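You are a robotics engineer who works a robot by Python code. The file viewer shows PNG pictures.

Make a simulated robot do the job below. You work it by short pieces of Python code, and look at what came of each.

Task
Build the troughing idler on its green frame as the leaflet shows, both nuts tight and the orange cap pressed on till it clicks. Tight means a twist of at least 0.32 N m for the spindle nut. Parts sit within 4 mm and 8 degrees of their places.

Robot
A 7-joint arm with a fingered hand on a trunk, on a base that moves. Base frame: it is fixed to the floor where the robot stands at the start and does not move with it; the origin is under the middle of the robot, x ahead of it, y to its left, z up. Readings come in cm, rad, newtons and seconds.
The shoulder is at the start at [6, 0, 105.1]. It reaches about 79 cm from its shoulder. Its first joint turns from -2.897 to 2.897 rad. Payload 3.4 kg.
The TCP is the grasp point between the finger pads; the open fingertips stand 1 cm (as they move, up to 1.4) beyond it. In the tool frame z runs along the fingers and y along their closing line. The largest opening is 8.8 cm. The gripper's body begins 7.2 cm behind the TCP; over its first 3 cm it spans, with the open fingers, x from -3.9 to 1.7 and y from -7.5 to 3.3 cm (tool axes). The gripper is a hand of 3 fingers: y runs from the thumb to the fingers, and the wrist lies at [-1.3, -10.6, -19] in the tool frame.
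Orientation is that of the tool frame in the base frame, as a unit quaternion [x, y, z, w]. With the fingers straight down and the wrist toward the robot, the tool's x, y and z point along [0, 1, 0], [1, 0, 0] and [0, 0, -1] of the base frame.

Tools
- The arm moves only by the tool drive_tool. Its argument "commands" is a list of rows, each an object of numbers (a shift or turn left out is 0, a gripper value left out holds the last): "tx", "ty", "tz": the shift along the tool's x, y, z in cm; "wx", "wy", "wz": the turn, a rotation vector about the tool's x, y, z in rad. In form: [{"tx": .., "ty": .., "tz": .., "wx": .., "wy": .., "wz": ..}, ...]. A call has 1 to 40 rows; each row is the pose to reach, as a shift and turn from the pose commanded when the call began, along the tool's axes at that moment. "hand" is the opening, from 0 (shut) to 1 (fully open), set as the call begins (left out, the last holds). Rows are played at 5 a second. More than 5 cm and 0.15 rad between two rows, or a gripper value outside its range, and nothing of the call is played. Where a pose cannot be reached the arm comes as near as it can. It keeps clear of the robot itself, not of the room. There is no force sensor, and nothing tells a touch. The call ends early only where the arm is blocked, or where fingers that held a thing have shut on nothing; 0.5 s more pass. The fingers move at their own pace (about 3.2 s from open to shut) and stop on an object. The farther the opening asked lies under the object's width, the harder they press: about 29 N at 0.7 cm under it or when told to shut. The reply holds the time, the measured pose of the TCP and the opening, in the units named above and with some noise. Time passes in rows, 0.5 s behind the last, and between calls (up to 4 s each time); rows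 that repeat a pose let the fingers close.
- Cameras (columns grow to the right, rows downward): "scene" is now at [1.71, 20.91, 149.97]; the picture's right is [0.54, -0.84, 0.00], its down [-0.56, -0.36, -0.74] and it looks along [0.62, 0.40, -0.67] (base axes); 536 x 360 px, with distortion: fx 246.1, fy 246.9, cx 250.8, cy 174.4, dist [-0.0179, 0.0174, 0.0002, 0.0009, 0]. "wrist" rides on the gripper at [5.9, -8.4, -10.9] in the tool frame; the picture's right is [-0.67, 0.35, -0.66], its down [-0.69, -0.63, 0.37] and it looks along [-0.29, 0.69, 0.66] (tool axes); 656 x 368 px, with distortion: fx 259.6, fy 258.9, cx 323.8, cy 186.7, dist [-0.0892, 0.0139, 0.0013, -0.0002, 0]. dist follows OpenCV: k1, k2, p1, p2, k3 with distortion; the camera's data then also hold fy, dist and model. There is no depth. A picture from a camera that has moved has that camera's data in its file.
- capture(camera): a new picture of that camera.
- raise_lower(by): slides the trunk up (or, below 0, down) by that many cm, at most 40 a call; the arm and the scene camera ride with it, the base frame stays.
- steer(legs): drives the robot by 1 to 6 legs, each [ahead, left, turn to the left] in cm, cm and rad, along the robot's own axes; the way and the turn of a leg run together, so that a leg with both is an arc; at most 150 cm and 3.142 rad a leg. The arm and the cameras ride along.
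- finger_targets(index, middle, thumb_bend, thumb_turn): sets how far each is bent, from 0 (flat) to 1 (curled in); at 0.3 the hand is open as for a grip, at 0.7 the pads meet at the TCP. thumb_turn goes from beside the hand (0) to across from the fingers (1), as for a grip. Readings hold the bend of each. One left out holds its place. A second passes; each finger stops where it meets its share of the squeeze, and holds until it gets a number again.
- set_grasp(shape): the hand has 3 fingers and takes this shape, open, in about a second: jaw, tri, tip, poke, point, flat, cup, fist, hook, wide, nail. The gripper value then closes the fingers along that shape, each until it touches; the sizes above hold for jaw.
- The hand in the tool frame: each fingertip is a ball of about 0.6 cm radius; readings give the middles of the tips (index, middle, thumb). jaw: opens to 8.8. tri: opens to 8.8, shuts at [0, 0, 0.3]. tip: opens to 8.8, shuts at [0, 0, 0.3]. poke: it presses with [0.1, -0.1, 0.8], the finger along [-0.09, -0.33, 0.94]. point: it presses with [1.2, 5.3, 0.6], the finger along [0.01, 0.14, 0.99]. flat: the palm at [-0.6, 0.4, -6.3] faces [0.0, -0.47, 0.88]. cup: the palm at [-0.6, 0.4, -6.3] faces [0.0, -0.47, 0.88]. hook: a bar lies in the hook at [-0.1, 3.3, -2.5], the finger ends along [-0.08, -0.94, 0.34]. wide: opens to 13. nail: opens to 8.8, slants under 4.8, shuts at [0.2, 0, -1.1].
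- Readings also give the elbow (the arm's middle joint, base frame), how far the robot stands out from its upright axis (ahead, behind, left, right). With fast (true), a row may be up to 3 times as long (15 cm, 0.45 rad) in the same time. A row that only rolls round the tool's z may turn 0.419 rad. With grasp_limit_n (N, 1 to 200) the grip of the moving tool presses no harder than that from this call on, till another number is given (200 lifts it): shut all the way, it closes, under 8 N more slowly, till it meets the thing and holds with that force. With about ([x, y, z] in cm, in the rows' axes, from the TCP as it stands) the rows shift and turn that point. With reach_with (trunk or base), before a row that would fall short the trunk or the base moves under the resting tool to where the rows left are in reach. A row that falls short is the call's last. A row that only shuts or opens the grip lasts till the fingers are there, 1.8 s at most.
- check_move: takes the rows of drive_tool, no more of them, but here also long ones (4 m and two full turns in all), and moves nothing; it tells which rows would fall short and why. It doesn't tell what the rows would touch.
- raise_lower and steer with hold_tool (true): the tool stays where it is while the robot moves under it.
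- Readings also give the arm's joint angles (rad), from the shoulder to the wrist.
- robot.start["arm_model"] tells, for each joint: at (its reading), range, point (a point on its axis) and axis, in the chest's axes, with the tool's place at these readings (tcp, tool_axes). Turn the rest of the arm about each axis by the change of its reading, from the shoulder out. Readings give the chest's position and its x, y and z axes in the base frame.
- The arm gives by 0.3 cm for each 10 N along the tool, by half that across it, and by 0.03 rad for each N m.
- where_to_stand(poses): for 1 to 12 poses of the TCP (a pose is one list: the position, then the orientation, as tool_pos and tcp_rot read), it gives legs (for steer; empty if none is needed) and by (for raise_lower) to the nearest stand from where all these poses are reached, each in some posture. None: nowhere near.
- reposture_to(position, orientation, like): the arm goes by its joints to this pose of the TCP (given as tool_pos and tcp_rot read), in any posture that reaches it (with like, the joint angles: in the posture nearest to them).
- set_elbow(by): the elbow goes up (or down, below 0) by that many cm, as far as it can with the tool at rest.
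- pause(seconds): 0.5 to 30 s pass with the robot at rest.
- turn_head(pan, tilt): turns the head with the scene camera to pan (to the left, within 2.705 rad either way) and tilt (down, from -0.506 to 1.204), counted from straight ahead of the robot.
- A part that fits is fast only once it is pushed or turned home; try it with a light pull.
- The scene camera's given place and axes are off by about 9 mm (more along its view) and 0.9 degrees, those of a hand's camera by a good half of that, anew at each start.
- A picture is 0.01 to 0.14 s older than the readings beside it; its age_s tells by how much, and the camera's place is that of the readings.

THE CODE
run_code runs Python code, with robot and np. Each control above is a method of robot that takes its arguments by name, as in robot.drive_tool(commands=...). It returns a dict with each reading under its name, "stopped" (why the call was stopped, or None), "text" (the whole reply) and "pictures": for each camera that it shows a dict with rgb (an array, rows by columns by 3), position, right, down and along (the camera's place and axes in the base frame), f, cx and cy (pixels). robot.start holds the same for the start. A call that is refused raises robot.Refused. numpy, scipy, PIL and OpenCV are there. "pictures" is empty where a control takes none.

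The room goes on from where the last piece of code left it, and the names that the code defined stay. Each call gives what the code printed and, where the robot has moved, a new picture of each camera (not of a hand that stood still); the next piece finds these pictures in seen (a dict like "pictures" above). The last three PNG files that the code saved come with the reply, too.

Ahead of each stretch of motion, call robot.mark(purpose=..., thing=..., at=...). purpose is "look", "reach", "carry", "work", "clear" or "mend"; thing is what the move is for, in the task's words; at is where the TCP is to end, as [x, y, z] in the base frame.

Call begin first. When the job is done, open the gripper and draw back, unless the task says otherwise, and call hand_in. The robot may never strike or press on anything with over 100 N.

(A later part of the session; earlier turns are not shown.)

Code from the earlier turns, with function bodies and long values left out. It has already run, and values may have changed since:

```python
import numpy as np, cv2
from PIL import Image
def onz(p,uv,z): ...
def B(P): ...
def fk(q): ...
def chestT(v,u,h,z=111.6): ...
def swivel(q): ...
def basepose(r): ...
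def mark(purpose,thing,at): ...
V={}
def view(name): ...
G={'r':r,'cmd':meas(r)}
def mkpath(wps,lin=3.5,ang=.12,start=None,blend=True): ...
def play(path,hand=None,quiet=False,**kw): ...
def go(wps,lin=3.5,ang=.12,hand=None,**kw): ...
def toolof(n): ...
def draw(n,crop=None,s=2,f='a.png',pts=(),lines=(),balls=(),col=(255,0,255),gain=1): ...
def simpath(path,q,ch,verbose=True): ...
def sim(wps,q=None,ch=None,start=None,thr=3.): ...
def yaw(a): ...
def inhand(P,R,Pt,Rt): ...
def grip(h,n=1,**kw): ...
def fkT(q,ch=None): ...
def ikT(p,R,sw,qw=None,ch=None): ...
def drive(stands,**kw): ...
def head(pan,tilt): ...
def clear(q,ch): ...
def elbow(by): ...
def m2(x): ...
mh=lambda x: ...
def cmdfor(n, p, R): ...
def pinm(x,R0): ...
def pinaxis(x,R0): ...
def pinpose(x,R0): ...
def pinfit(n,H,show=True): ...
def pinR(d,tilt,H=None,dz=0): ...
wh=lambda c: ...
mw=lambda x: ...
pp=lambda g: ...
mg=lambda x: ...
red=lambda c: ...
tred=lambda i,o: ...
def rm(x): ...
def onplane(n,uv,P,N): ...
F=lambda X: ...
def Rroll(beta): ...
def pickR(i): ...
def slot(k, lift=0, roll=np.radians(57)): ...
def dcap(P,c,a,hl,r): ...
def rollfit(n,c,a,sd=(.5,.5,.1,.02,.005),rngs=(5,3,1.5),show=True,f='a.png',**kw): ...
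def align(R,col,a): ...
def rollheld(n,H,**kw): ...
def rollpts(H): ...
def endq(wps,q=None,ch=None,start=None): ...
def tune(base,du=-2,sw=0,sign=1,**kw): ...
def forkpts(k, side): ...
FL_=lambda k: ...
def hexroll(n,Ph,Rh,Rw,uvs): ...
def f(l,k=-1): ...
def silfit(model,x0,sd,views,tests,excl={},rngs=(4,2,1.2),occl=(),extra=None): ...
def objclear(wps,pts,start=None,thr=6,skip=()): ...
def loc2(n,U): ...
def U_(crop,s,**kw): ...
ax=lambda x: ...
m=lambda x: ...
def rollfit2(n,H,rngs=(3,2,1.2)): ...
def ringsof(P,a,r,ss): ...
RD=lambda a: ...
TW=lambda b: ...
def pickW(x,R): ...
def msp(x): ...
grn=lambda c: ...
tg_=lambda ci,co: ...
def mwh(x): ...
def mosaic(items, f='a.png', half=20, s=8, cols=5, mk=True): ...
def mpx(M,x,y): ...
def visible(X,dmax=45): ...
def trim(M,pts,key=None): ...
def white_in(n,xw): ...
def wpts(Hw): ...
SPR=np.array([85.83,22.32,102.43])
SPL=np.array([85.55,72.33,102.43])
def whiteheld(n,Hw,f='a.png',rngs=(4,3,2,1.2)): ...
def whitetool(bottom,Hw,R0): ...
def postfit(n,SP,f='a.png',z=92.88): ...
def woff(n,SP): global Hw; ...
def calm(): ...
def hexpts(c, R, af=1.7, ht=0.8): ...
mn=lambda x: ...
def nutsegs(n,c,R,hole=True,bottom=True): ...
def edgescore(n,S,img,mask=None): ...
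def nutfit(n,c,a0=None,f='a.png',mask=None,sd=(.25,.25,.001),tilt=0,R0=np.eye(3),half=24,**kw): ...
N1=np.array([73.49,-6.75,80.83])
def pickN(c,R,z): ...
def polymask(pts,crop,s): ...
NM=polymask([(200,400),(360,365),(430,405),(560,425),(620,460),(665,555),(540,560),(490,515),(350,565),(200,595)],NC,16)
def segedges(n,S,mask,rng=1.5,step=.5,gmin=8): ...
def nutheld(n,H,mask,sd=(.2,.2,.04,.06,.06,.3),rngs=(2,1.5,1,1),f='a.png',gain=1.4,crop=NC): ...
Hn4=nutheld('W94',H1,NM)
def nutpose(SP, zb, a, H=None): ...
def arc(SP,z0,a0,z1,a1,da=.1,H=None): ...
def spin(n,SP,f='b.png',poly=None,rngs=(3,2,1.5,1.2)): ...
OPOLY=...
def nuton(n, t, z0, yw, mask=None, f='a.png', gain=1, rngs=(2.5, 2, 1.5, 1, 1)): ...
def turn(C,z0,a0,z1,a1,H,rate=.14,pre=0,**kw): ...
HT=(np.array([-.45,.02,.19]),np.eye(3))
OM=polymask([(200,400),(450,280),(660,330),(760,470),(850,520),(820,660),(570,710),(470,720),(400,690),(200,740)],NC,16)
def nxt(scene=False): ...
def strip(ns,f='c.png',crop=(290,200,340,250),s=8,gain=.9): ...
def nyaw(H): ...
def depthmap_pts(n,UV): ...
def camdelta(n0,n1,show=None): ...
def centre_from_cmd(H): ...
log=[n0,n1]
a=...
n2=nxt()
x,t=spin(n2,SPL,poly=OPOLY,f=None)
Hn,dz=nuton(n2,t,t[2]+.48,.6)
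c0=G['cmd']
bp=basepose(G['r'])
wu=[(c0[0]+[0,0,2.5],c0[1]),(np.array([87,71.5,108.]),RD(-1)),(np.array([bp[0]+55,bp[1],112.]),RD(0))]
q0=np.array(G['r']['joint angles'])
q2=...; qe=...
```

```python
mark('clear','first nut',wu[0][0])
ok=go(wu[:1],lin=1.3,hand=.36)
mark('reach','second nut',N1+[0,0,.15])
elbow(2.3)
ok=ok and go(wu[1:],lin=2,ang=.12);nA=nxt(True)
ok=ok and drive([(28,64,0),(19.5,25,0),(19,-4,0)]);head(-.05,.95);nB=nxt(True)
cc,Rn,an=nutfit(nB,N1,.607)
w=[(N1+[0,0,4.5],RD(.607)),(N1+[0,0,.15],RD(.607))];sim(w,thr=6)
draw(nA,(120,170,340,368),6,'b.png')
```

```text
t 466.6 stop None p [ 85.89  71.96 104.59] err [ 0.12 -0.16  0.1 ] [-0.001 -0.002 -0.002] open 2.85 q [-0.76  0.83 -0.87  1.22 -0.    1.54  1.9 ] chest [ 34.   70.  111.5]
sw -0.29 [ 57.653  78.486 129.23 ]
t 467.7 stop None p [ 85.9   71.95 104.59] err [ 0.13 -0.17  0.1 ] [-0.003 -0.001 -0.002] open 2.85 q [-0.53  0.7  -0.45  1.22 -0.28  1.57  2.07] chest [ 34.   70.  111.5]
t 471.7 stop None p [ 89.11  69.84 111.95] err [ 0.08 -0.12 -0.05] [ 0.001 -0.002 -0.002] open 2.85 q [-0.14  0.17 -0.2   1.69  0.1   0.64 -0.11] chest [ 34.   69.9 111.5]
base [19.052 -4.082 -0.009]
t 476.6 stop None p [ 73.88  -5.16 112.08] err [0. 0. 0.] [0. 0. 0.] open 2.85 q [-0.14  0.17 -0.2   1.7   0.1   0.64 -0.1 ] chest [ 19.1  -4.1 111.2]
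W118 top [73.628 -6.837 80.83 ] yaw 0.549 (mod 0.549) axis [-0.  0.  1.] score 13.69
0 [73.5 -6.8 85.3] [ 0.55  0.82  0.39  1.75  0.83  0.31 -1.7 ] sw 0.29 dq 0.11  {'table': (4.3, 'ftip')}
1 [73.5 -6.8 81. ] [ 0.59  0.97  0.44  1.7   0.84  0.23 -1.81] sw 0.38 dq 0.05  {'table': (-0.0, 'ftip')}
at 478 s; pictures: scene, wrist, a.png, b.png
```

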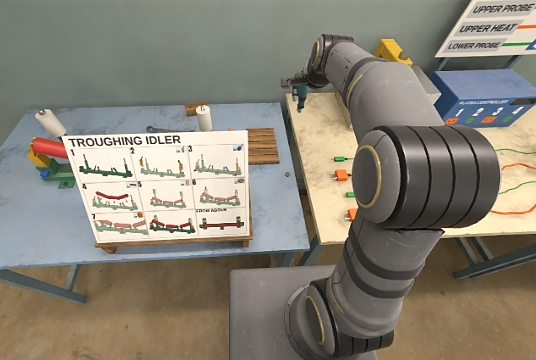

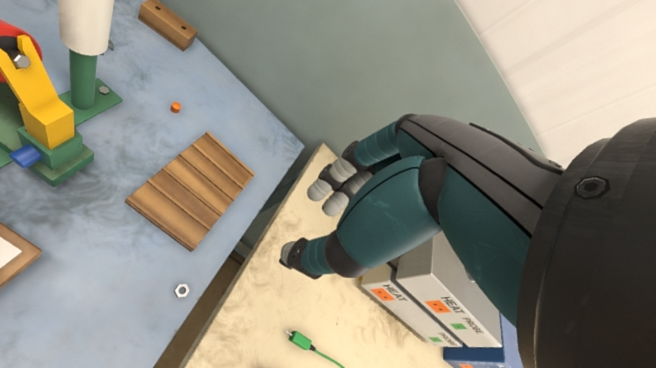

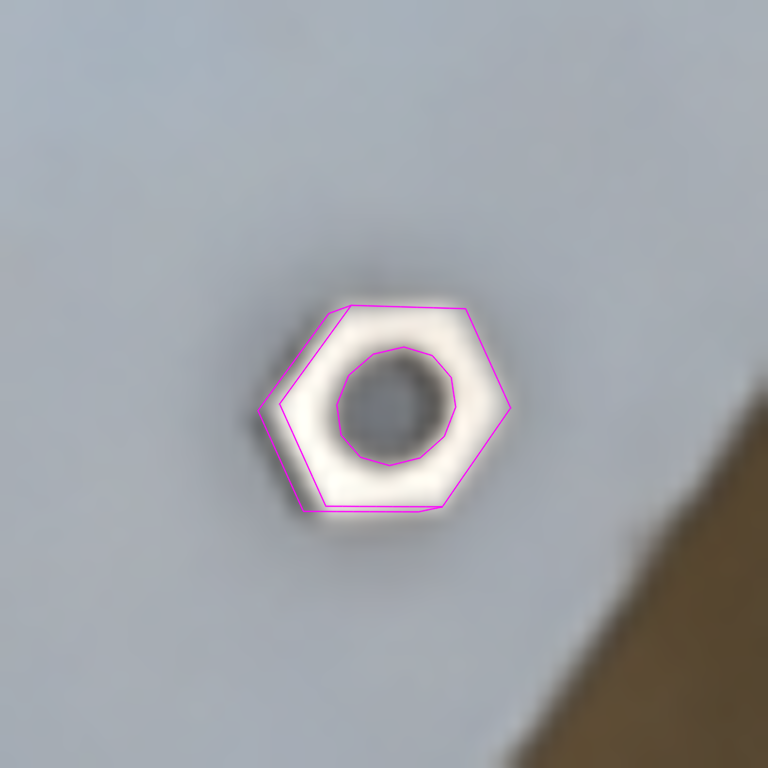

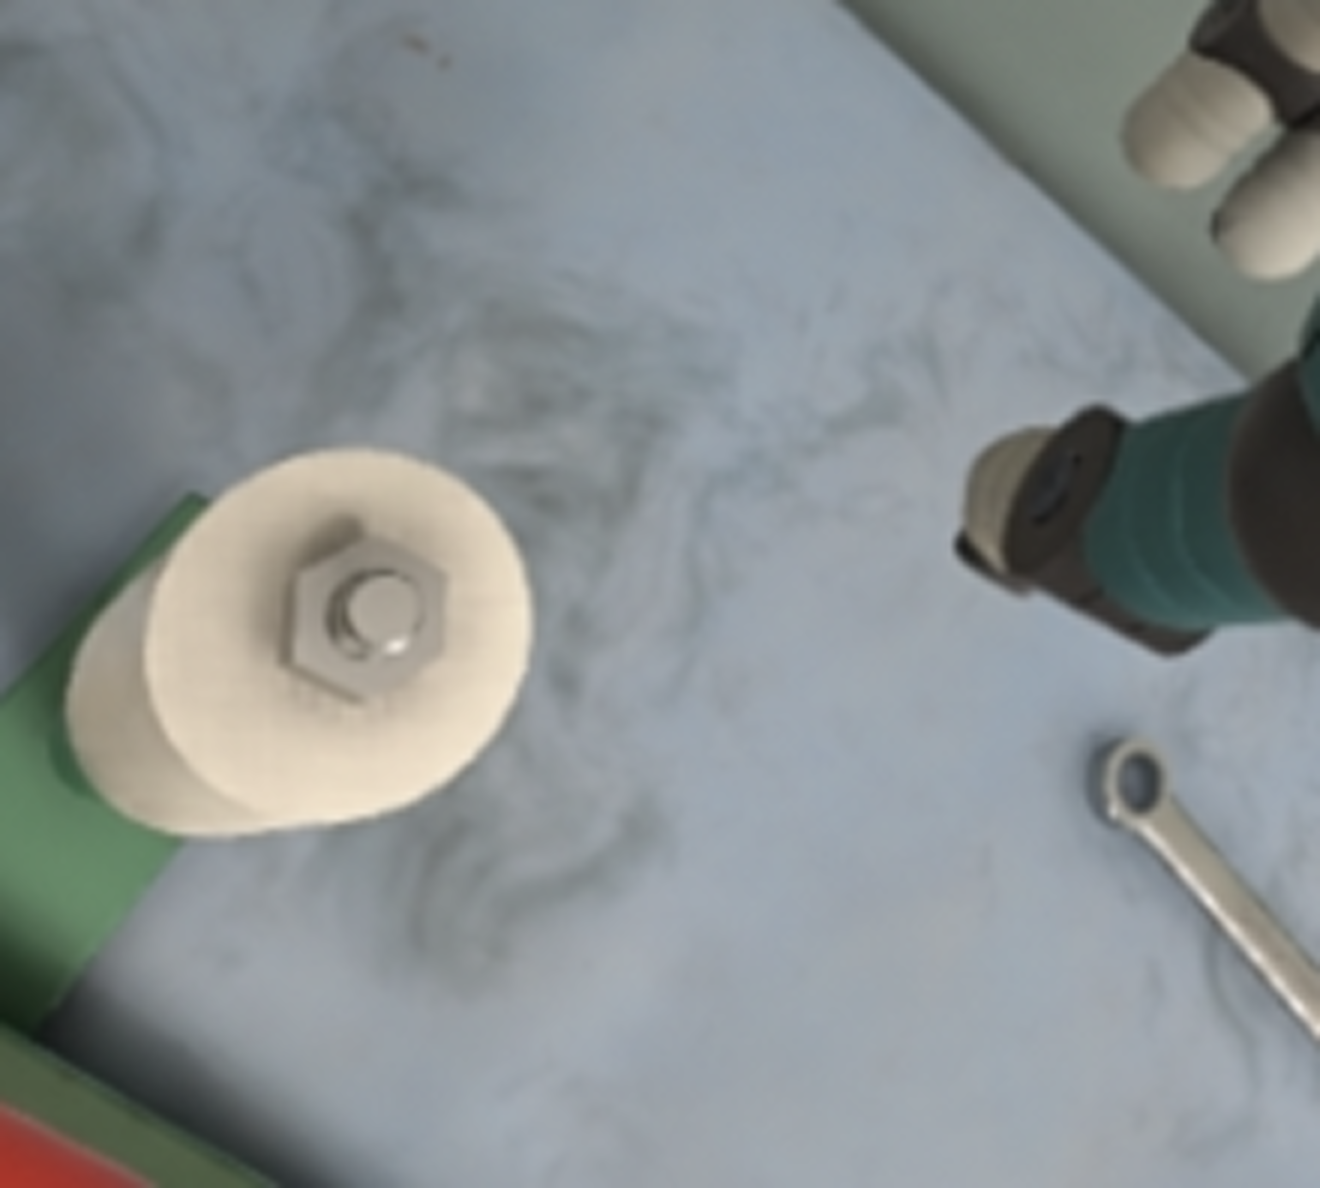

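```python
import inspect
mark('reach','second nut',N1+[0,0,.15])
go([(N1+[0,0,4.5],RD(.607))],grasp_limit_n=8)
n=nxt();cc,Rn,a=nutfit(n,N1,.607)
print(Hn4,HT)
```

```text
t 480.9 stop None p [73.71 -6.21 85.31] err [ 0.22  0.54 -0.02] [-0.002  0.004  0.001] open 2.86 q [ 0.56  0.83  0.42  1.74  0.76  0.29 -1.64] chest [ 19.   -4.2 111.4]
W119 top [73.702 -6.7   80.83 ] yaw 0.601 (mod 0.601) axis [-0.  0.  1.] score 6.03
(array([-0.393,  0.006,  0.19 ]), array([[ 0.976, -0.215, -0.019],
       [-0.214, -0.976,  0.045],
       [-0.028, -0.04 , -0.999]])) (array([-0.45,  0.02,  0.19]), array([[1., 0., 0.],
       [0., 1., 0.],
       [0., 0., 1.]]))
at 481 s; pictures: scene, wrist, a.png
```

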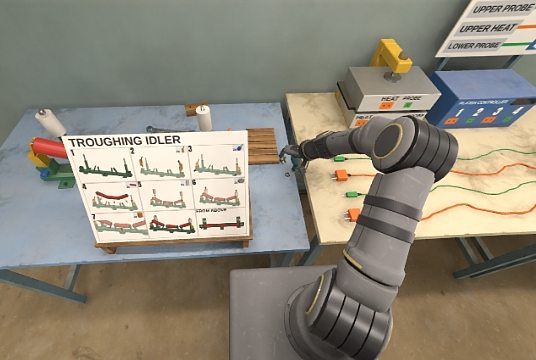

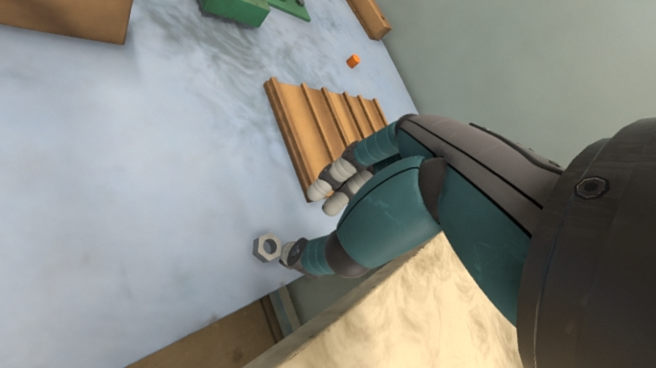

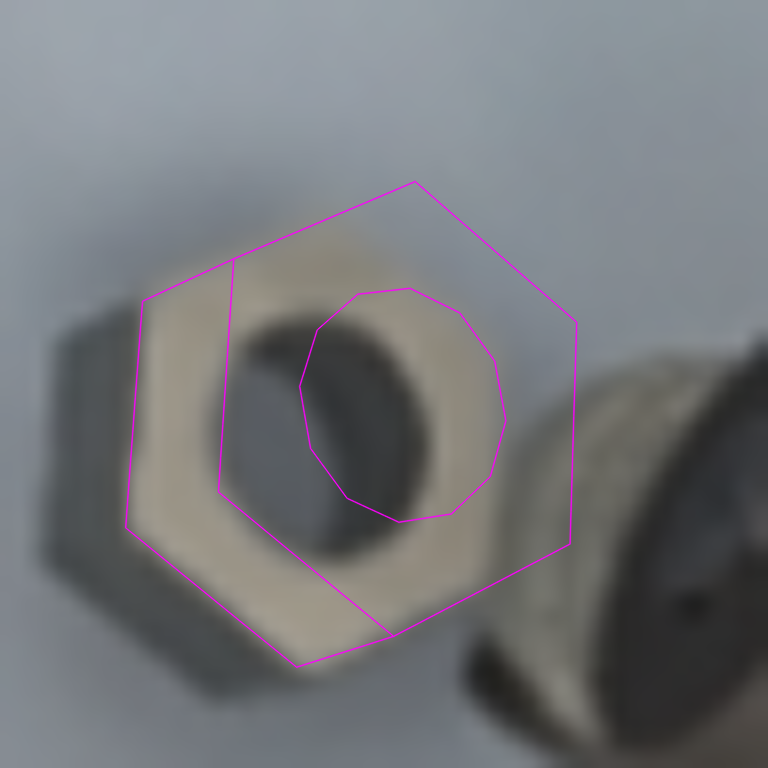

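```python
print(toolof('W119')[0],G['cmd'][0])
n=nxt();print(toolof(n)[0]);c0=onz(view(n),(268.5,247),80.83);print(c0)
cc,Rn,a=nutfit(n,c0,.607)
print(G['r']['text'])
```

```text
[73.607 -6.291 85.221] [73.49 -6.75 85.33]
[73.607 -6.291 85.221]
[73.157 -6.759 80.83 ]
W120 top [73.261 -6.722 80.83 ] yaw 0.597 (mod 0.597) axis [-0.  0.  1.] score 9.00
clock: 480.9
tool_pos: [71.69, 18.22, 85.31]
tcp_rot: [0.31, 0.951, -0.002, -0.001]
opening: 2.86
shape: jaw
bend: [0.56, 0.56, 0.58, 1.0]
fingertips: [[0.45, 2.27, 0.42], [-0.93, 2.04, 0.31], [-0.03, -2.2, 0.29]]
joint angles: [0.555, 0.834, 0.421, 1.735, 0.757, 0.291, -1.635]
elbow: [46.33, 0.46, 126.52]
joints allow a turn about the tool's z of: [3.142, -1.571]
trunk travel left (down, up): [-58.7, 0.3]
robot x, y, heading: [19.11, 2.33, 0.324]
stands out: [59.9, 26.6, 27.8, 27.9]
chest position: [19.3, 2.2, 111.41]
chest axes: [[0.9479, 0.3186, 0.0], [-0.3186, 0.9479, -0.0003], [-0.0001, 0.0003, 1.0]]
head pan, tilt: [-0.051, 0.949]
at 481 s; pictures: a.png
```

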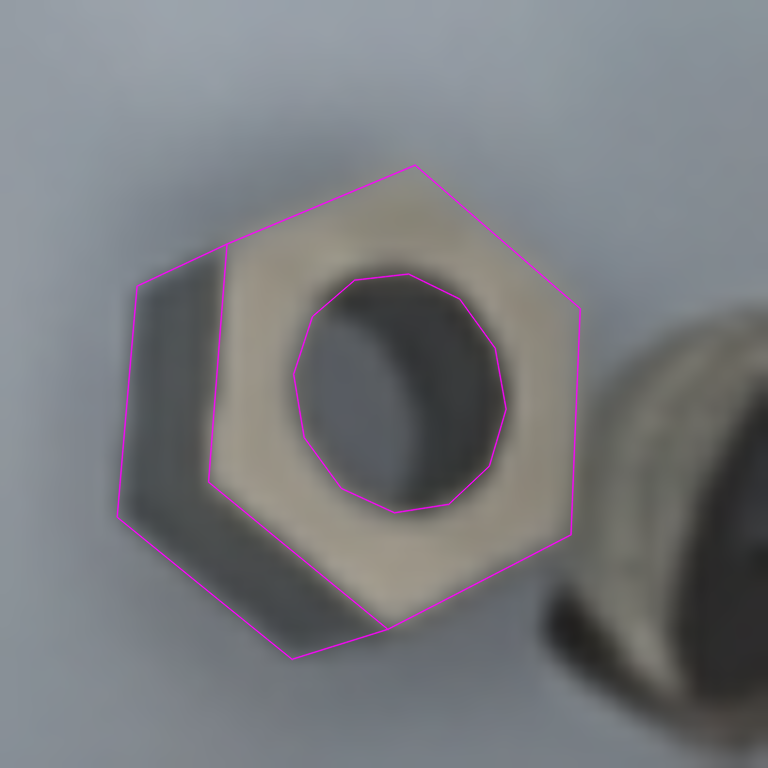

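```python
R=RD(a);go([cmdfor(n,*pickN(cc,R,81.9))],lin=1.5)
n=nxt();cc,Rn,a2=nutfit(n,cc,a,mask=OM,half=30);p,Rt=toolof(n);print('nut in tool',Rt.T@(cc-p),'tool',p,Rt[2])
```

```text
t 482.2 stop None p [73.19 -6.83 82.  ] err [ 0.07  0.13 -0.01] [-0.003  0.006 -0.   ] open 2.86 q [ 0.62  0.94  0.48  1.72  0.76  0.22 -1.72] chest [ 19.   -4.2 111.4]
W121 top [73.437 -6.751 80.83 ] yaw 0.534 (mod 0.534) axis [ 0. -0.  1.] score 3.15
nut in tool [-0.06   0.336  1.206] tool [73.129 -6.887 82.037] [ 0.    -0.004 -1.   ]
at 482 s; pictures: scene, wrist, a.png
```

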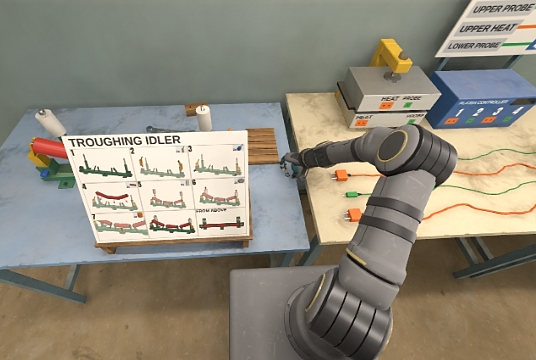

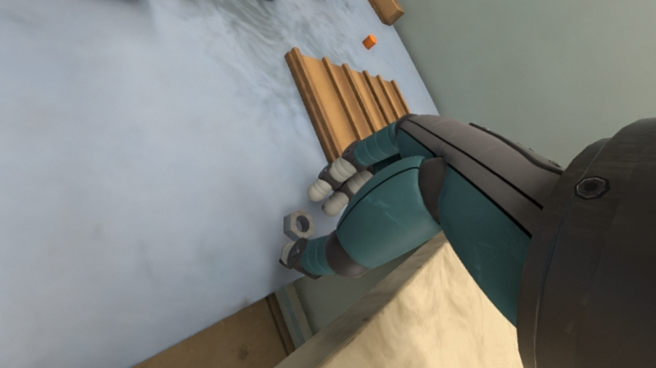

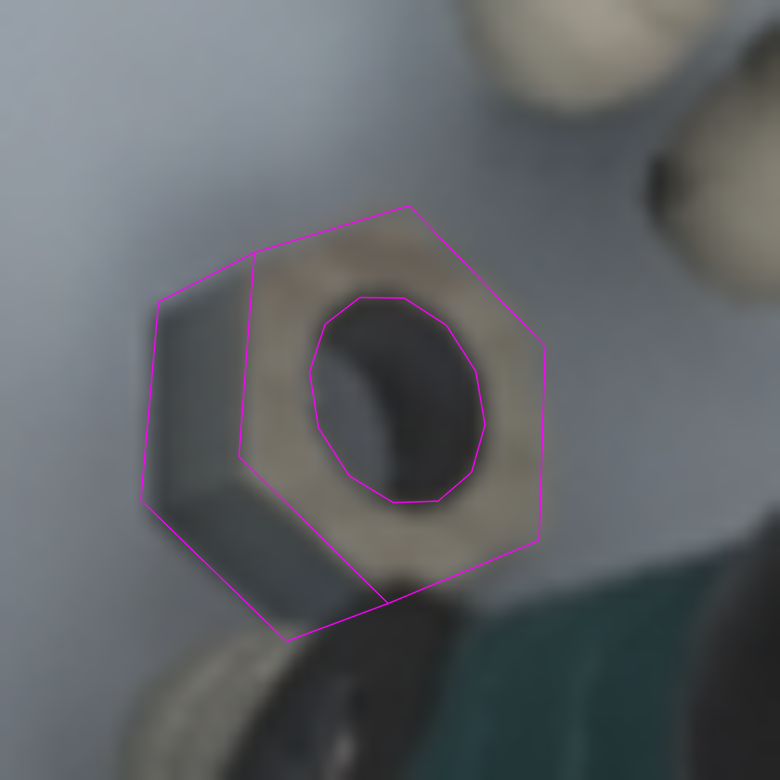

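```python
H=inhand(cc,yaw(.597),p,Rt)
Hx=nutheld(n,H,OM,sd=(.3,.3,.05,.01,.01,.2),crop=(270,195,330,255))
print(Hx[0])
```

```text
W121 nut top in hand [-0.023  0.26   1.119] axis [ 0.003 -0.006 -1.   ] yaw 0.50 bottom [-0.025  0.265  1.919] sd [0.038 0.061 0.083 0.009 0.01  0.026] 152
[-0.023  0.26   1.119]
at 482 s; pictures: a.png
```

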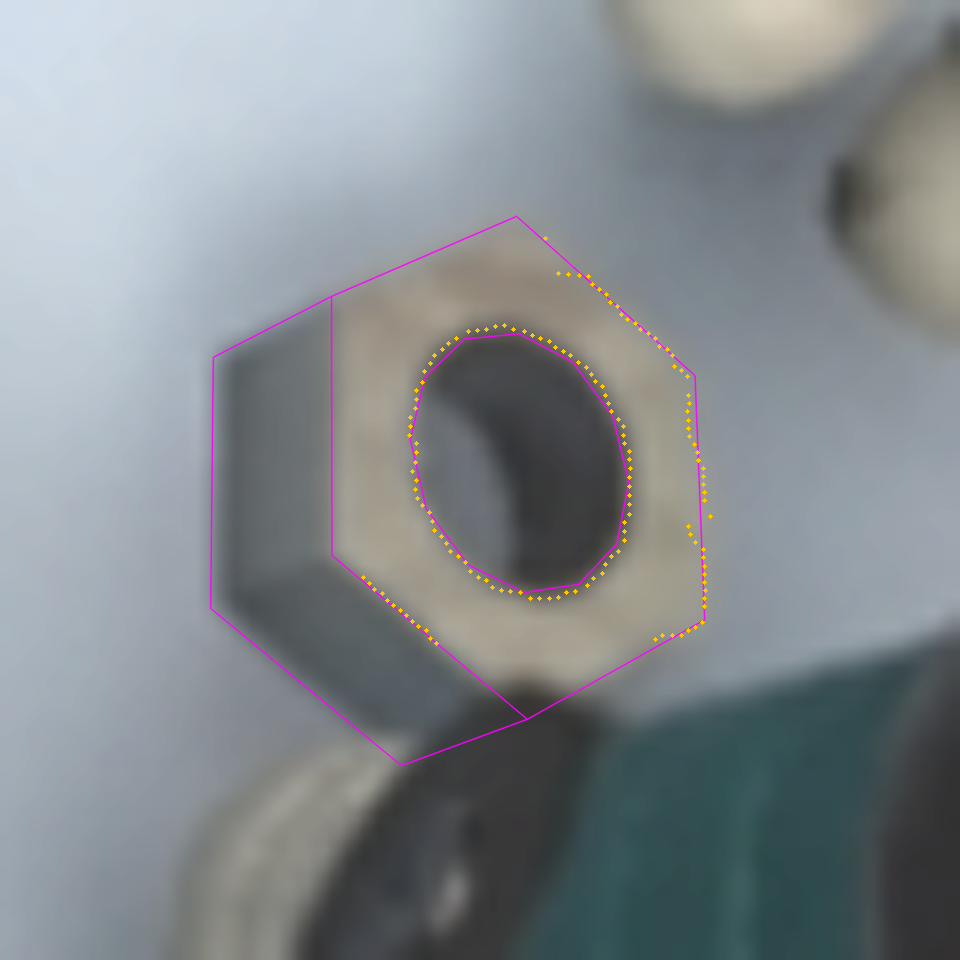

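```python
p0,R0_=G['cmd'];tg=(p0+R0_@np.array([.27,.31,.98]),R0_)
play([(p0+R0_@np.array([.22,.26,.4]),R0_),(p0+R0_@np.array([.27,.31,.8]),R0_),tg])
play([tg]*4,hand=0,grasp_limit_n=8)
n=nxt();Hr1=nutheld(n,Hn4,NM);print(G['r']['fingertips'],G['r']['bend'])
```

```text
t 483.0 stop None p [73.28 -6.46 81.16] err [0.06 0.1  0.13] [-0.003  0.006 -0.   ] open 2.86 q [ 0.62  0.98  0.49  1.71  0.75  0.2  -1.73] chest [ 19.   -4.2 111.4]
t 485.1 stop None p [73.28 -6.47 81.15] err [0.06 0.09 0.12] [-0.003  0.006 -0.   ] open 0.86 q [ 0.62  0.98  0.49  1.71  0.75  0.2  -1.73] chest [ 18.9  -4.2 111.4]
W122 nut top in hand [-0.481  0.039  0.189] axis [-0.139 -0.089 -0.986] yaw 0.62 bottom [-0.369  0.11   0.978] sd [0.024 0.037 0.039 0.045 0.035 0.067] 43
[[0.5, 0.77, 0.37], [-0.93, 1.33, 0.33], [-0.01, -1.06, 0.28]] [0.68, 0.64, 0.66, 1.0]
at 485 s; pictures: scene, wrist, a.png
```

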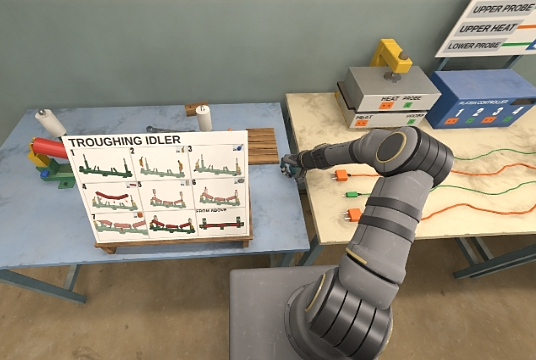

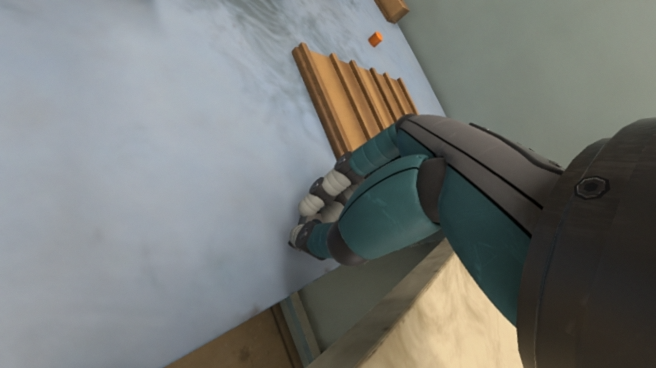

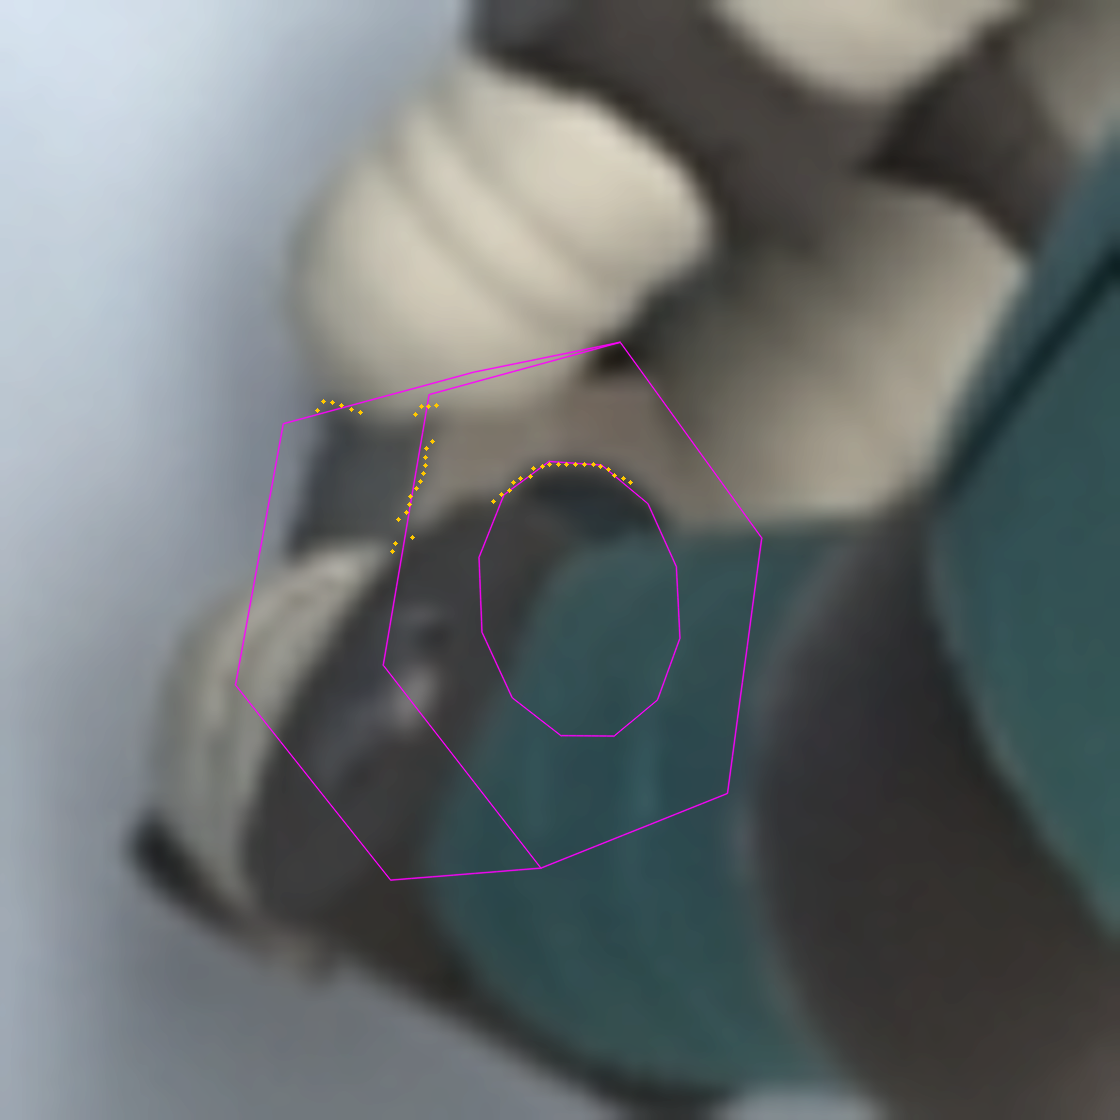

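```python
for k in range(80,123):
    nn='W%d'%k
    if nn in V and 'r' in V[nn]:
        r=V[nn]['r'];print(nn,r['clock'],r['opening'],r['fingertips'],np.round(toolof(nn)[0],1))
```

```text
W80 293.4 6.44 [[0.46, 3.65, 0.35], [-0.9, 3.71, 0.34], [-0.02, -3.94, 0.29]] [50.8  3.  91.2]
W81 294.9 6.44 [[0.46, 3.65, 0.35], [-0.9, 3.71, 0.34], [-0.02, -3.94, 0.29]] [50.6  3.4 86.2]
W82 297.3 3.5 [[0.58, 2.09, 0.28], [-0.87, 2.3, 0.36], [-0.02, -2.67, 0.32]] [50.6  3.4 86.2]
W83 300.6 3.52 [[0.58, 2.09, 0.28], [-0.87, 2.3, 0.36], [-0.02, -2.67, 0.32]] [ 58.6  -1.  112.2]
W84 308.7 3.48 [[0.58, 2.09, 0.28], [-0.82, 2.29, 0.29], [-0.02, -2.67, 0.32]] [ 85.8  72.6 109.8]
W85 310.2 3.48 [[0.58, 2.09, 0.28], [-0.82, 2.29, 0.29], [-0.02, -2.67, 0.32]] [ 85.9  72.5 108.1]
W86 311.8 3.5 [[0.58, 2.09, 0.28], [-0.82, 2.29, 0.29], [-0.02, -2.67, 0.32]] [ 85.8  72.6 106.6]
W87 314.2 3.48 [[0.58, 2.09, 0.28], [-0.84, 2.2, 0.27], [0.1, -2.68, 0.31]] [85.9 72.5 99.3]
W88 318.1 6.53 [[0.51, 3.76, 0.4], [-0.99, 3.68, 0.26], [0.01, -3.94, 0.31]] [ 77.1  65.9 109. ]
W89 321.3 6.53 [[0.51, 3.76, 0.4], [-0.99, 3.68, 0.26], [0.01, -3.94, 0.31]] [ 99.4  61.8 108.9]
W90 325.6 3.17 [[0.49, 2.21, 0.27], [-0.98, 2.24, 0.32], [-0.04, -2.32, 0.2]] [96.9 23.6 85.2]
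W91 327.8 3.17 [[0.49, 2.21, 0.27], [-0.98, 2.24, 0.32], [-0.04, -2.32, 0.2]] [97.3 23.7 82. ]
W92 328.8 3.17 [[0.49, 2.21, 0.27], [-0.98, 2.24, 0.32], [-0.04, -2.32, 0.2]] [97.2 23.7 81. ]
W93 330.8 1.31 [[0.47, 0.96, 0.32], [-0.85, 1.2, 0.35], [0.14, -1.26, 0.16]] [97.3 23.6 81.1]
W94 332.6 1.2 [[0.53, 0.86, 0.26], [-1.0, 1.15, 0.33], [0.18, -1.33, 0.17]] [97.4 23.9 85.3]
W95 338.7 1.05 [[0.47, 0.9, 0.29], [-1.0, 1.15, 0.33], [-0.03, -1.26, 0.3]] [101.3  68.8 107.9]
W96 346.1 1.15 [[0.41, 0.81, 0.33], [-1.0, 1.15, 0.33], [-0.02, -1.38, 0.2]] [ 85.3  72.2 104.9]
W97 347.3 1.15 [[0.41, 0.81, 0.33], [-1.0, 1.15, 0.33], [-0.02, -1.38, 0.2]] [ 85.1  72.  103.8]
W98 348.6 1.15 [[0.53, 0.75, 0.15], [-0.98, 0.95, 0.15], [-0.02, -1.38, 0.2]] [ 85.1  72.  103.5]
W99 352.8 1.15 [[0.51, 0.93, 0.3], [-0.93, 1.1, 0.22], [0.05, -1.16, 0.28]] [ 85.2  72.7 103.4]
W100 358.1 1.01 [[0.49, 0.9, 0.26], [-0.93, 1.1, 0.22], [0.01, -1.35, 0.32]] [ 85.9  72.2 103.4]
W101 359.5 2.49 [[0.48, 1.8, 0.31], [-0.98, 1.92, 0.35], [-0.04, -2.0, 0.28]] [ 85.9  72.2 103.4]
W102 366.1 2.48 [[0.51, 1.91, 0.29], [-0.98, 1.92, 0.35], [-0.04, -2.0, 0.28]] [ 85.1  72.1 102.5]
W103 367.8 0.72 [[0.55, 0.81, 0.34], [-0.93, 1.17, 0.39], [0.07, -1.09, 0.29]] [ 85.   72.1 102.4]
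W104 374.8 0.63 [[0.49, 0.77, 0.3], [-0.93, 1.17, 0.39], [0.07, -1.09, 0.29]] [ 85.9  72.2 102.4]
W105 376.0 2.62 [[0.48, 1.85, 0.25], [-0.94, 1.92, 0.32], [-0.01, -1.95, 0.22]] [ 85.9  72.3 102.4]
W106 392.7 2.5 [[0.55, 1.85, 0.4], [-0.89, 1.89, 0.27], [-0.05, -1.92, 0.34]] [ 86.   72.2 102.4]
W107 409.0 2.43 [[0.49, 1.76, 0.4], [-1.04, 1.91, 0.35], [0.01, -1.89, 0.27]] [ 86.   72.1 102.2]
W108 425.0 2.38 [[0.48, 1.94, 0.34], [-0.94, 1.88, 0.31], [0.02, -1.96, 0.27]] [ 85.9  72.2 102. ]
W109 440.0 1.02 [[0.56, 0.92, 0.28], [-0.88, 1.3, 0.33], [0.0, -1.02, 0.23]] [ 86.   72.3 102.1]
W110 441.2 2.46 [[0.5, 1.88, 0.25], [-1.01, 1.93, 0.37], [0.02, -1.87, 0.23]] [ 86.1  72.1 102.1]
W111 456.4 0.88 [[0.52, 0.36, 0.31], [-0.93, 1.19, 0.29], [0.43, -0.51, 0.05]] [ 86.2  72.  102.2]
W112 458.0 2.61 [[0.53, 1.99, 0.39], [-0.93, 1.88, 0.3], [0.0, -2.02, 0.19]] [ 86.   72.2 102.2]
W113 459.4 2.74 [[0.51, 1.95, 0.37], [-0.93, 1.88, 0.3], [0.0, -2.02, 0.19]] [ 85.9  72.2 102.1]
W114 461.9 0.64 [[0.52, 0.43, 0.17], [-1.31, 0.95, 0.28], [-0.04, -1.13, 0.26]] [ 86.3  72.2 102. ]
W115 463.2 0.74 [[0.45, 0.23, 0.1], [-0.81, 0.73, 0.29], [0.62, 0.1, -0.35]] [ 86.3  71.8 102. ]
W116 465.6 2.56 [[0.49, 1.86, 0.45], [-0.93, 1.89, 0.28], [-0.01, -2.0, 0.32]] [ 86.   72.2 102. ]
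W117 471.7 2.85 [[0.54, 2.07, 0.4], [-0.93, 2.04, 0.31], [-0.03, -2.2, 0.29]] [ 89.2  69.7 112.2]
W118 477.8 2.85 [[0.54, 2.07, 0.4], [-0.93, 2.04, 0.31], [-0.03, -2.2, 0.29]] [ 74.1  -5.1 112.1]
W119 480.9 2.86 [[0.45, 2.27, 0.42], [-0.93, 2.04, 0.31], [-0.03, -2.2, 0.29]] [73.6 -6.3 85.2]
W120 480.9 2.86 [[0.45, 2.27, 0.42], [-0.93, 2.04, 0.31], [-0.03, -2.2, 0.29]] [73.6 -6.3 85.2]
W121 482.2 2.86 [[0.45, 2.27, 0.42], [-0.93, 2.04, 0.31], [-0.03, -2.2, 0.29]] [73.1 -6.9 82. ]
W122 485.1 0.86 [[0.5, 0.77, 0.37], [-0.93, 1.33, 0.33], [-0.01, -1.06, 0.28]] [73.1 -6.5 81. ]
at 485 s; pictures: none, as the robot has not moved
```

```python
mark('carry','second nut',np.r_[SPR[:2],103.6])
p0,R0_=G['cmd'];go([(p0+[0,0,2.4],R0_)],lin=.8)
n=nxt();print(G['r']['fingertips'],G['r']['bend'])
ims=[]
for nn in ['W94','W96','W122',n]:
    draw(nn,(275,185,345,255),7,'t.png',gain=1.5);ims.append(np.array(Image.open('t.png')))
Image.fromarray(np.vstack([np.hstack(ims[:2]),np.hstack(ims[2:])])).save('b.png')
import os;os.remove('t.png')
Hr1=nutheld(n,(np.array([-.55,.05,.19]),Hn4[1]),NM)
```

```text
t 486.3 stop None p [73.26 -6.34 83.28] err [ 0.04  0.22 -0.15] [-0.003  0.006 -0.   ] open 0.89 q [ 0.6   0.89  0.46  1.74  0.75  0.24 -1.68] chest [ 19.   -4.2 111.4]
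[[0.5, 0.77, 0.37], [-0.93, 1.33, 0.33], [-0.01, -1.06, 0.28]] [0.68, 0.64, 0.66, 1.0]
W123 nut top in hand [-0.561  0.113  0.198] axis [-0.009 -0.041 -0.999] yaw 0.65 bottom [-0.554  0.146  0.997] sd [0.019 0.037 0.04  0.055 0.025 0.04 ] 57
at 486 s; pictures: scene, wrist, b.png, a.png
```

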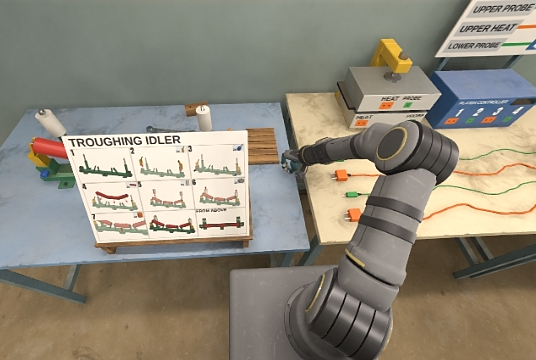

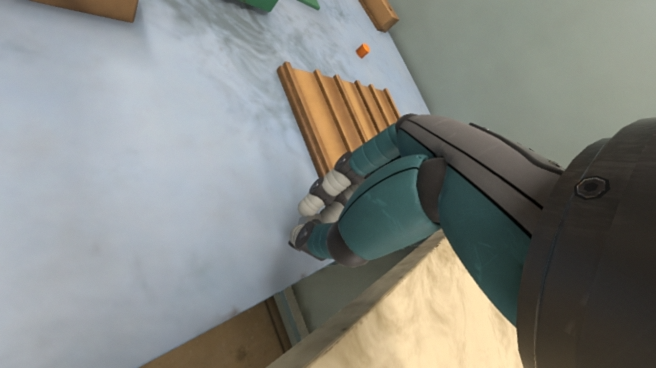

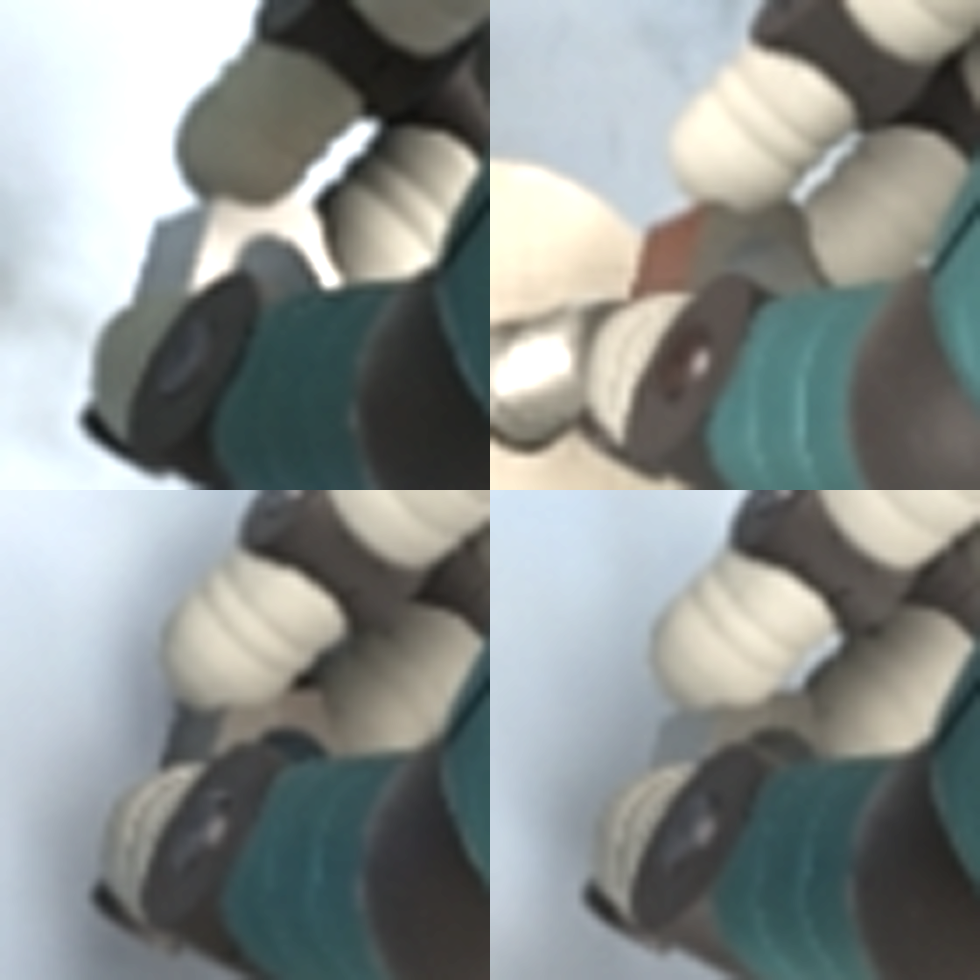

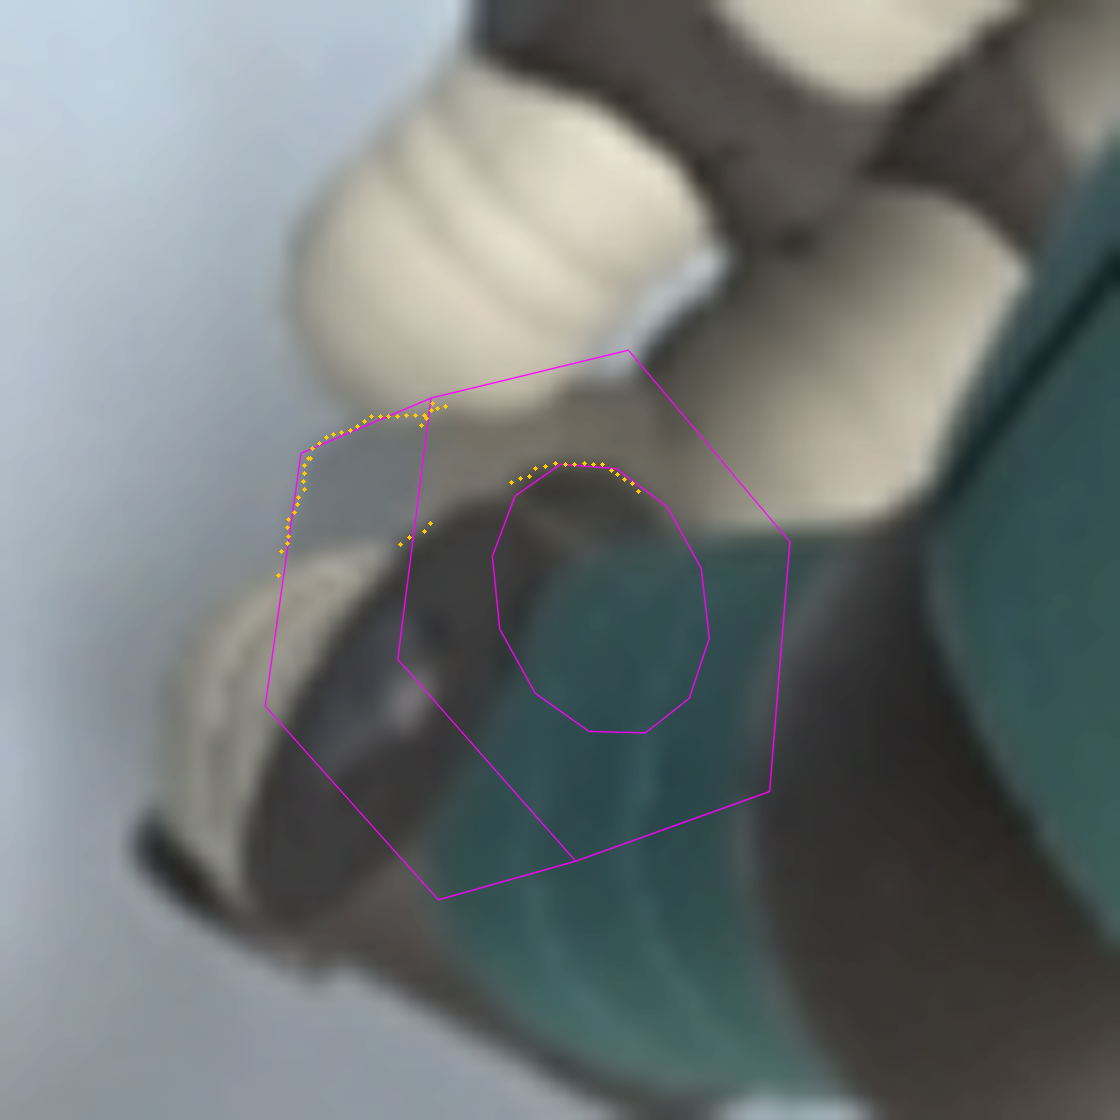

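```python
bp=basepose(G['r']);p0,R0_=G['cmd']
go([(p0+[0,.3,4],R0_),(np.array([bp[0]+56,bp[1]+.5,112.]),RD(.607))])
n=nxt();print(G['r']['fingertips'],G['r']['bend'])
Hr2=nutheld(n,Hr1,NM)
```

```text
t 488.8 stop None p [ 74.92  -3.59 112.04] err [-0.03  0.15  0.04] [-0.004  0.001 -0.004] open 0.9 q [ 0.28  0.33  0.18  1.49  0.47  0.89 -0.96] chest [ 18.9  -4.2 111.4]
[[0.5, 0.81, 0.34], [-1.03, 1.22, 0.31], [0.01, -1.14, 0.23]] [0.69, 0.64, 0.66, 1.0]
W124 nut top in hand [-0.612 -0.083  0.201] axis [-0.114 -0.152 -0.982] yaw 0.81 bottom [-0.521  0.038  0.986] sd [0.019 0.045 0.04  0.049 0.02  0.053] 55
at 489 s; pictures: scene, wrist, a.png
```

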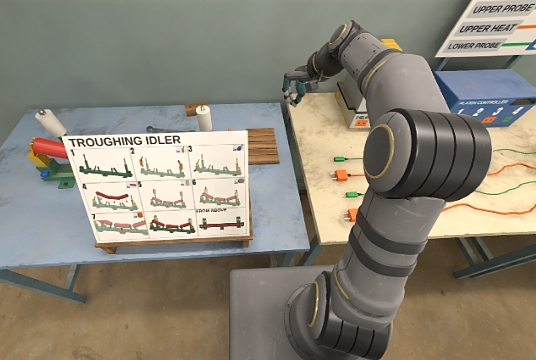

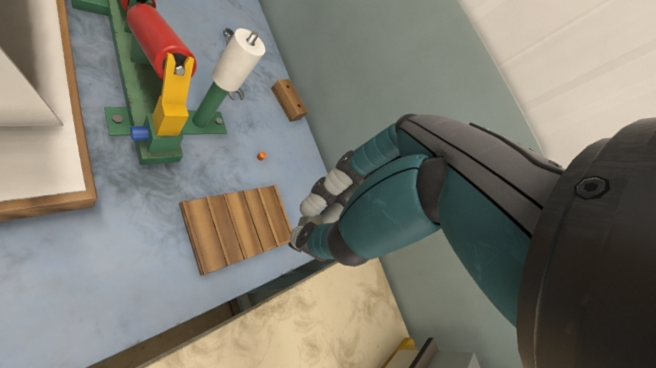

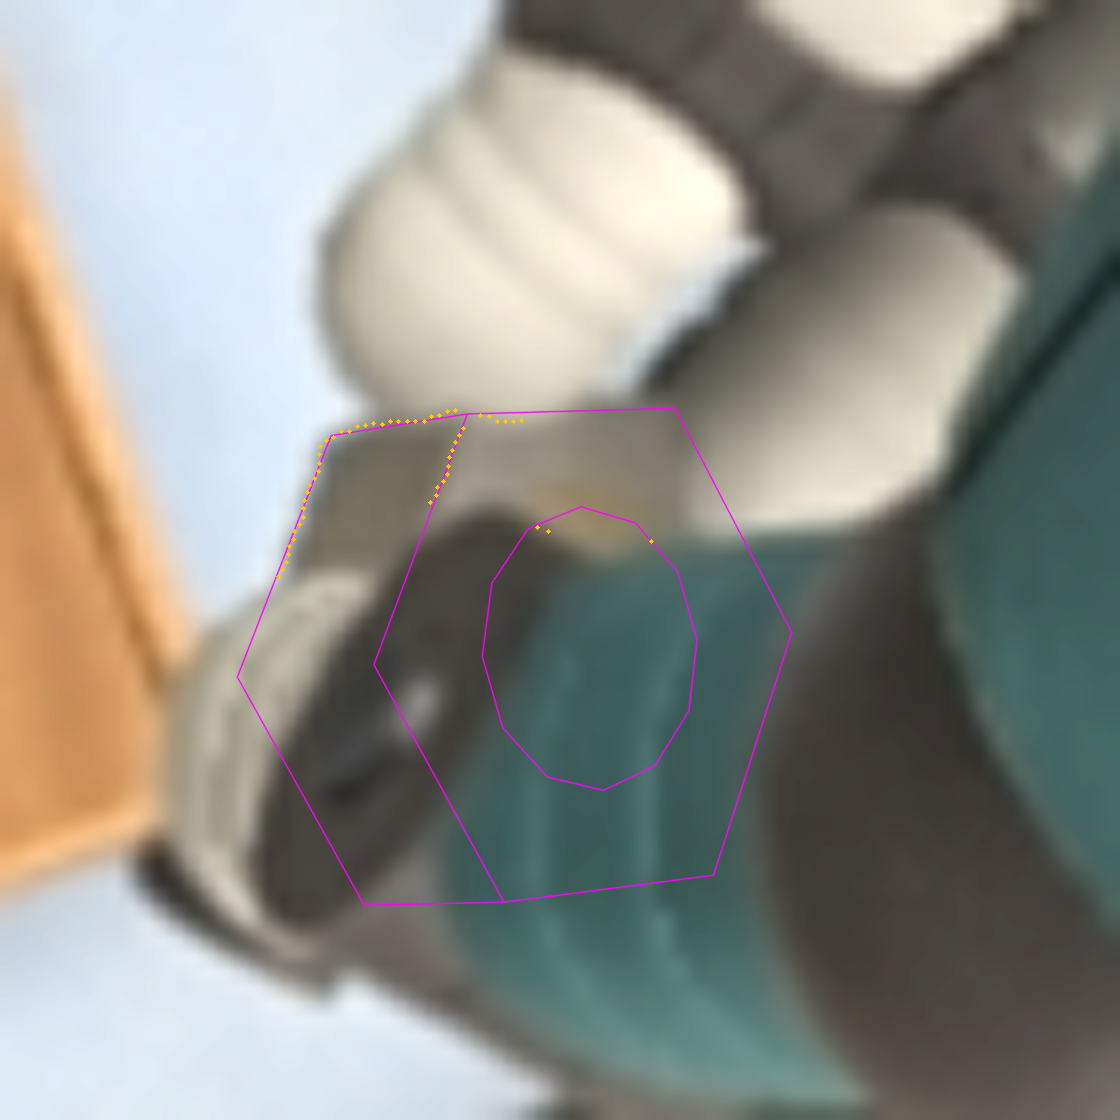

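```python
q=np.array(G['r']['joint angles']);bp=np.array(basepose(G['r']));print(bp)
for st in [(19.3,5,0),(19.6,12,0),(20,18,0),(20,23.5,0),(24,23.5,0),(28.3,23.5,0)]:
    ch=chestT(*st,z=111.4);print(st,{k:(round(float(d),1),m) for k,(d,m) in clear(q,ch).items() if d<9})
ch=chestT(28.3,23.5,0,z=111.4);st=fkT(q,ch);print(st[0])
q2=sim([nutpose(SPR,103.9,1.5,HT),nutpose(SPR,101.4,1.5,HT),nutpose(SPR,101.4,0,HT),nutpose(SPR,101.1,-1.64,HT)],q,ch,st,thr=6)
```

```text
[18.943 -4.214 -0.009]
(19.3, 5, 0) {'board': (8.2, 'cam')}
(19.6, 12, 0) {'board': (7.7, 'cam')}
(20, 18, 0) {'board': (7.8, 'cam')}
(20, 23.5, 0) {'board': (7.8, 'cam')}
(24, 23.5, 0) {}
(28.3, 23.5, 0) {'spR': (8.9, 'ttip')}
[ 84.363  24.562 111.897]
0 [ 85.4  22.3 104.9] [ 0.37  0.86  0.3   0.92  0.42  1.47 -1.72] sw 0.24 dq 0.07  {'spR': (1.9, 'ftip')}
1 [ 85.4  22.3 102.4] [ 0.38  0.87  0.3   0.97  0.42  1.41 -1.76] sw 0.24 dq 0.03  {'board': (5.2, 'fore'), 'spR': (0.4, 'ftip')}
2 [ 85.8  22.8 102.4] [-0.13  0.37 -0.21  1.75  0.27  0.39 -0.25] sw -0.08 dq 0.12  {'board': (5.4, 'fore'), 'spR': (0.4, 'ttip'), 'wingR': (5.8, 'ttip'), 'brR': (5.9, 'ttip')}
3 [ 86.3  22.3 102.1] [-0.65  1.02 -0.97  1.03  0.14  1.4   1.6 ] sw -0.80 dq 0.12  {'spR': (0.1, 'ttip'), 'wingR': (5.9, 'ttip'), 'board': (3.4, 'fore')}
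at 489 s; pictures: none, as the robot has not moved
```

```python
ok=drive([(20,23.5,0),(28.3,23.5,0)])
n=nxt(True);print(G['r']['fingertips'])
Hr3=nutheld(n,Hr2,NM)
```

```text
base [28.222 23.866 -0.011]
t 491.7 stop None p [ 84.23  24.3  111.86] err [0. 0. 0.] [0. 0. 0.] open 0.81 q [ 0.28  0.33  0.18  1.49  0.47  0.89 -0.96] chest [ 28.2  23.9 111.5]
[[0.54, 0.69, 0.35], [-0.8, 1.22, 0.28], [0.01, -1.14, 0.23]]
W125 nut top in hand [-0.621 -0.083  0.201] axis [-0.128 -0.18  -0.975] yaw 0.75 bottom [-0.519  0.061  0.982] sd [0.019 0.038 0.039 0.028 0.021 0.028] 59
at 492 s; pictures: scene, wrist, a.png
```

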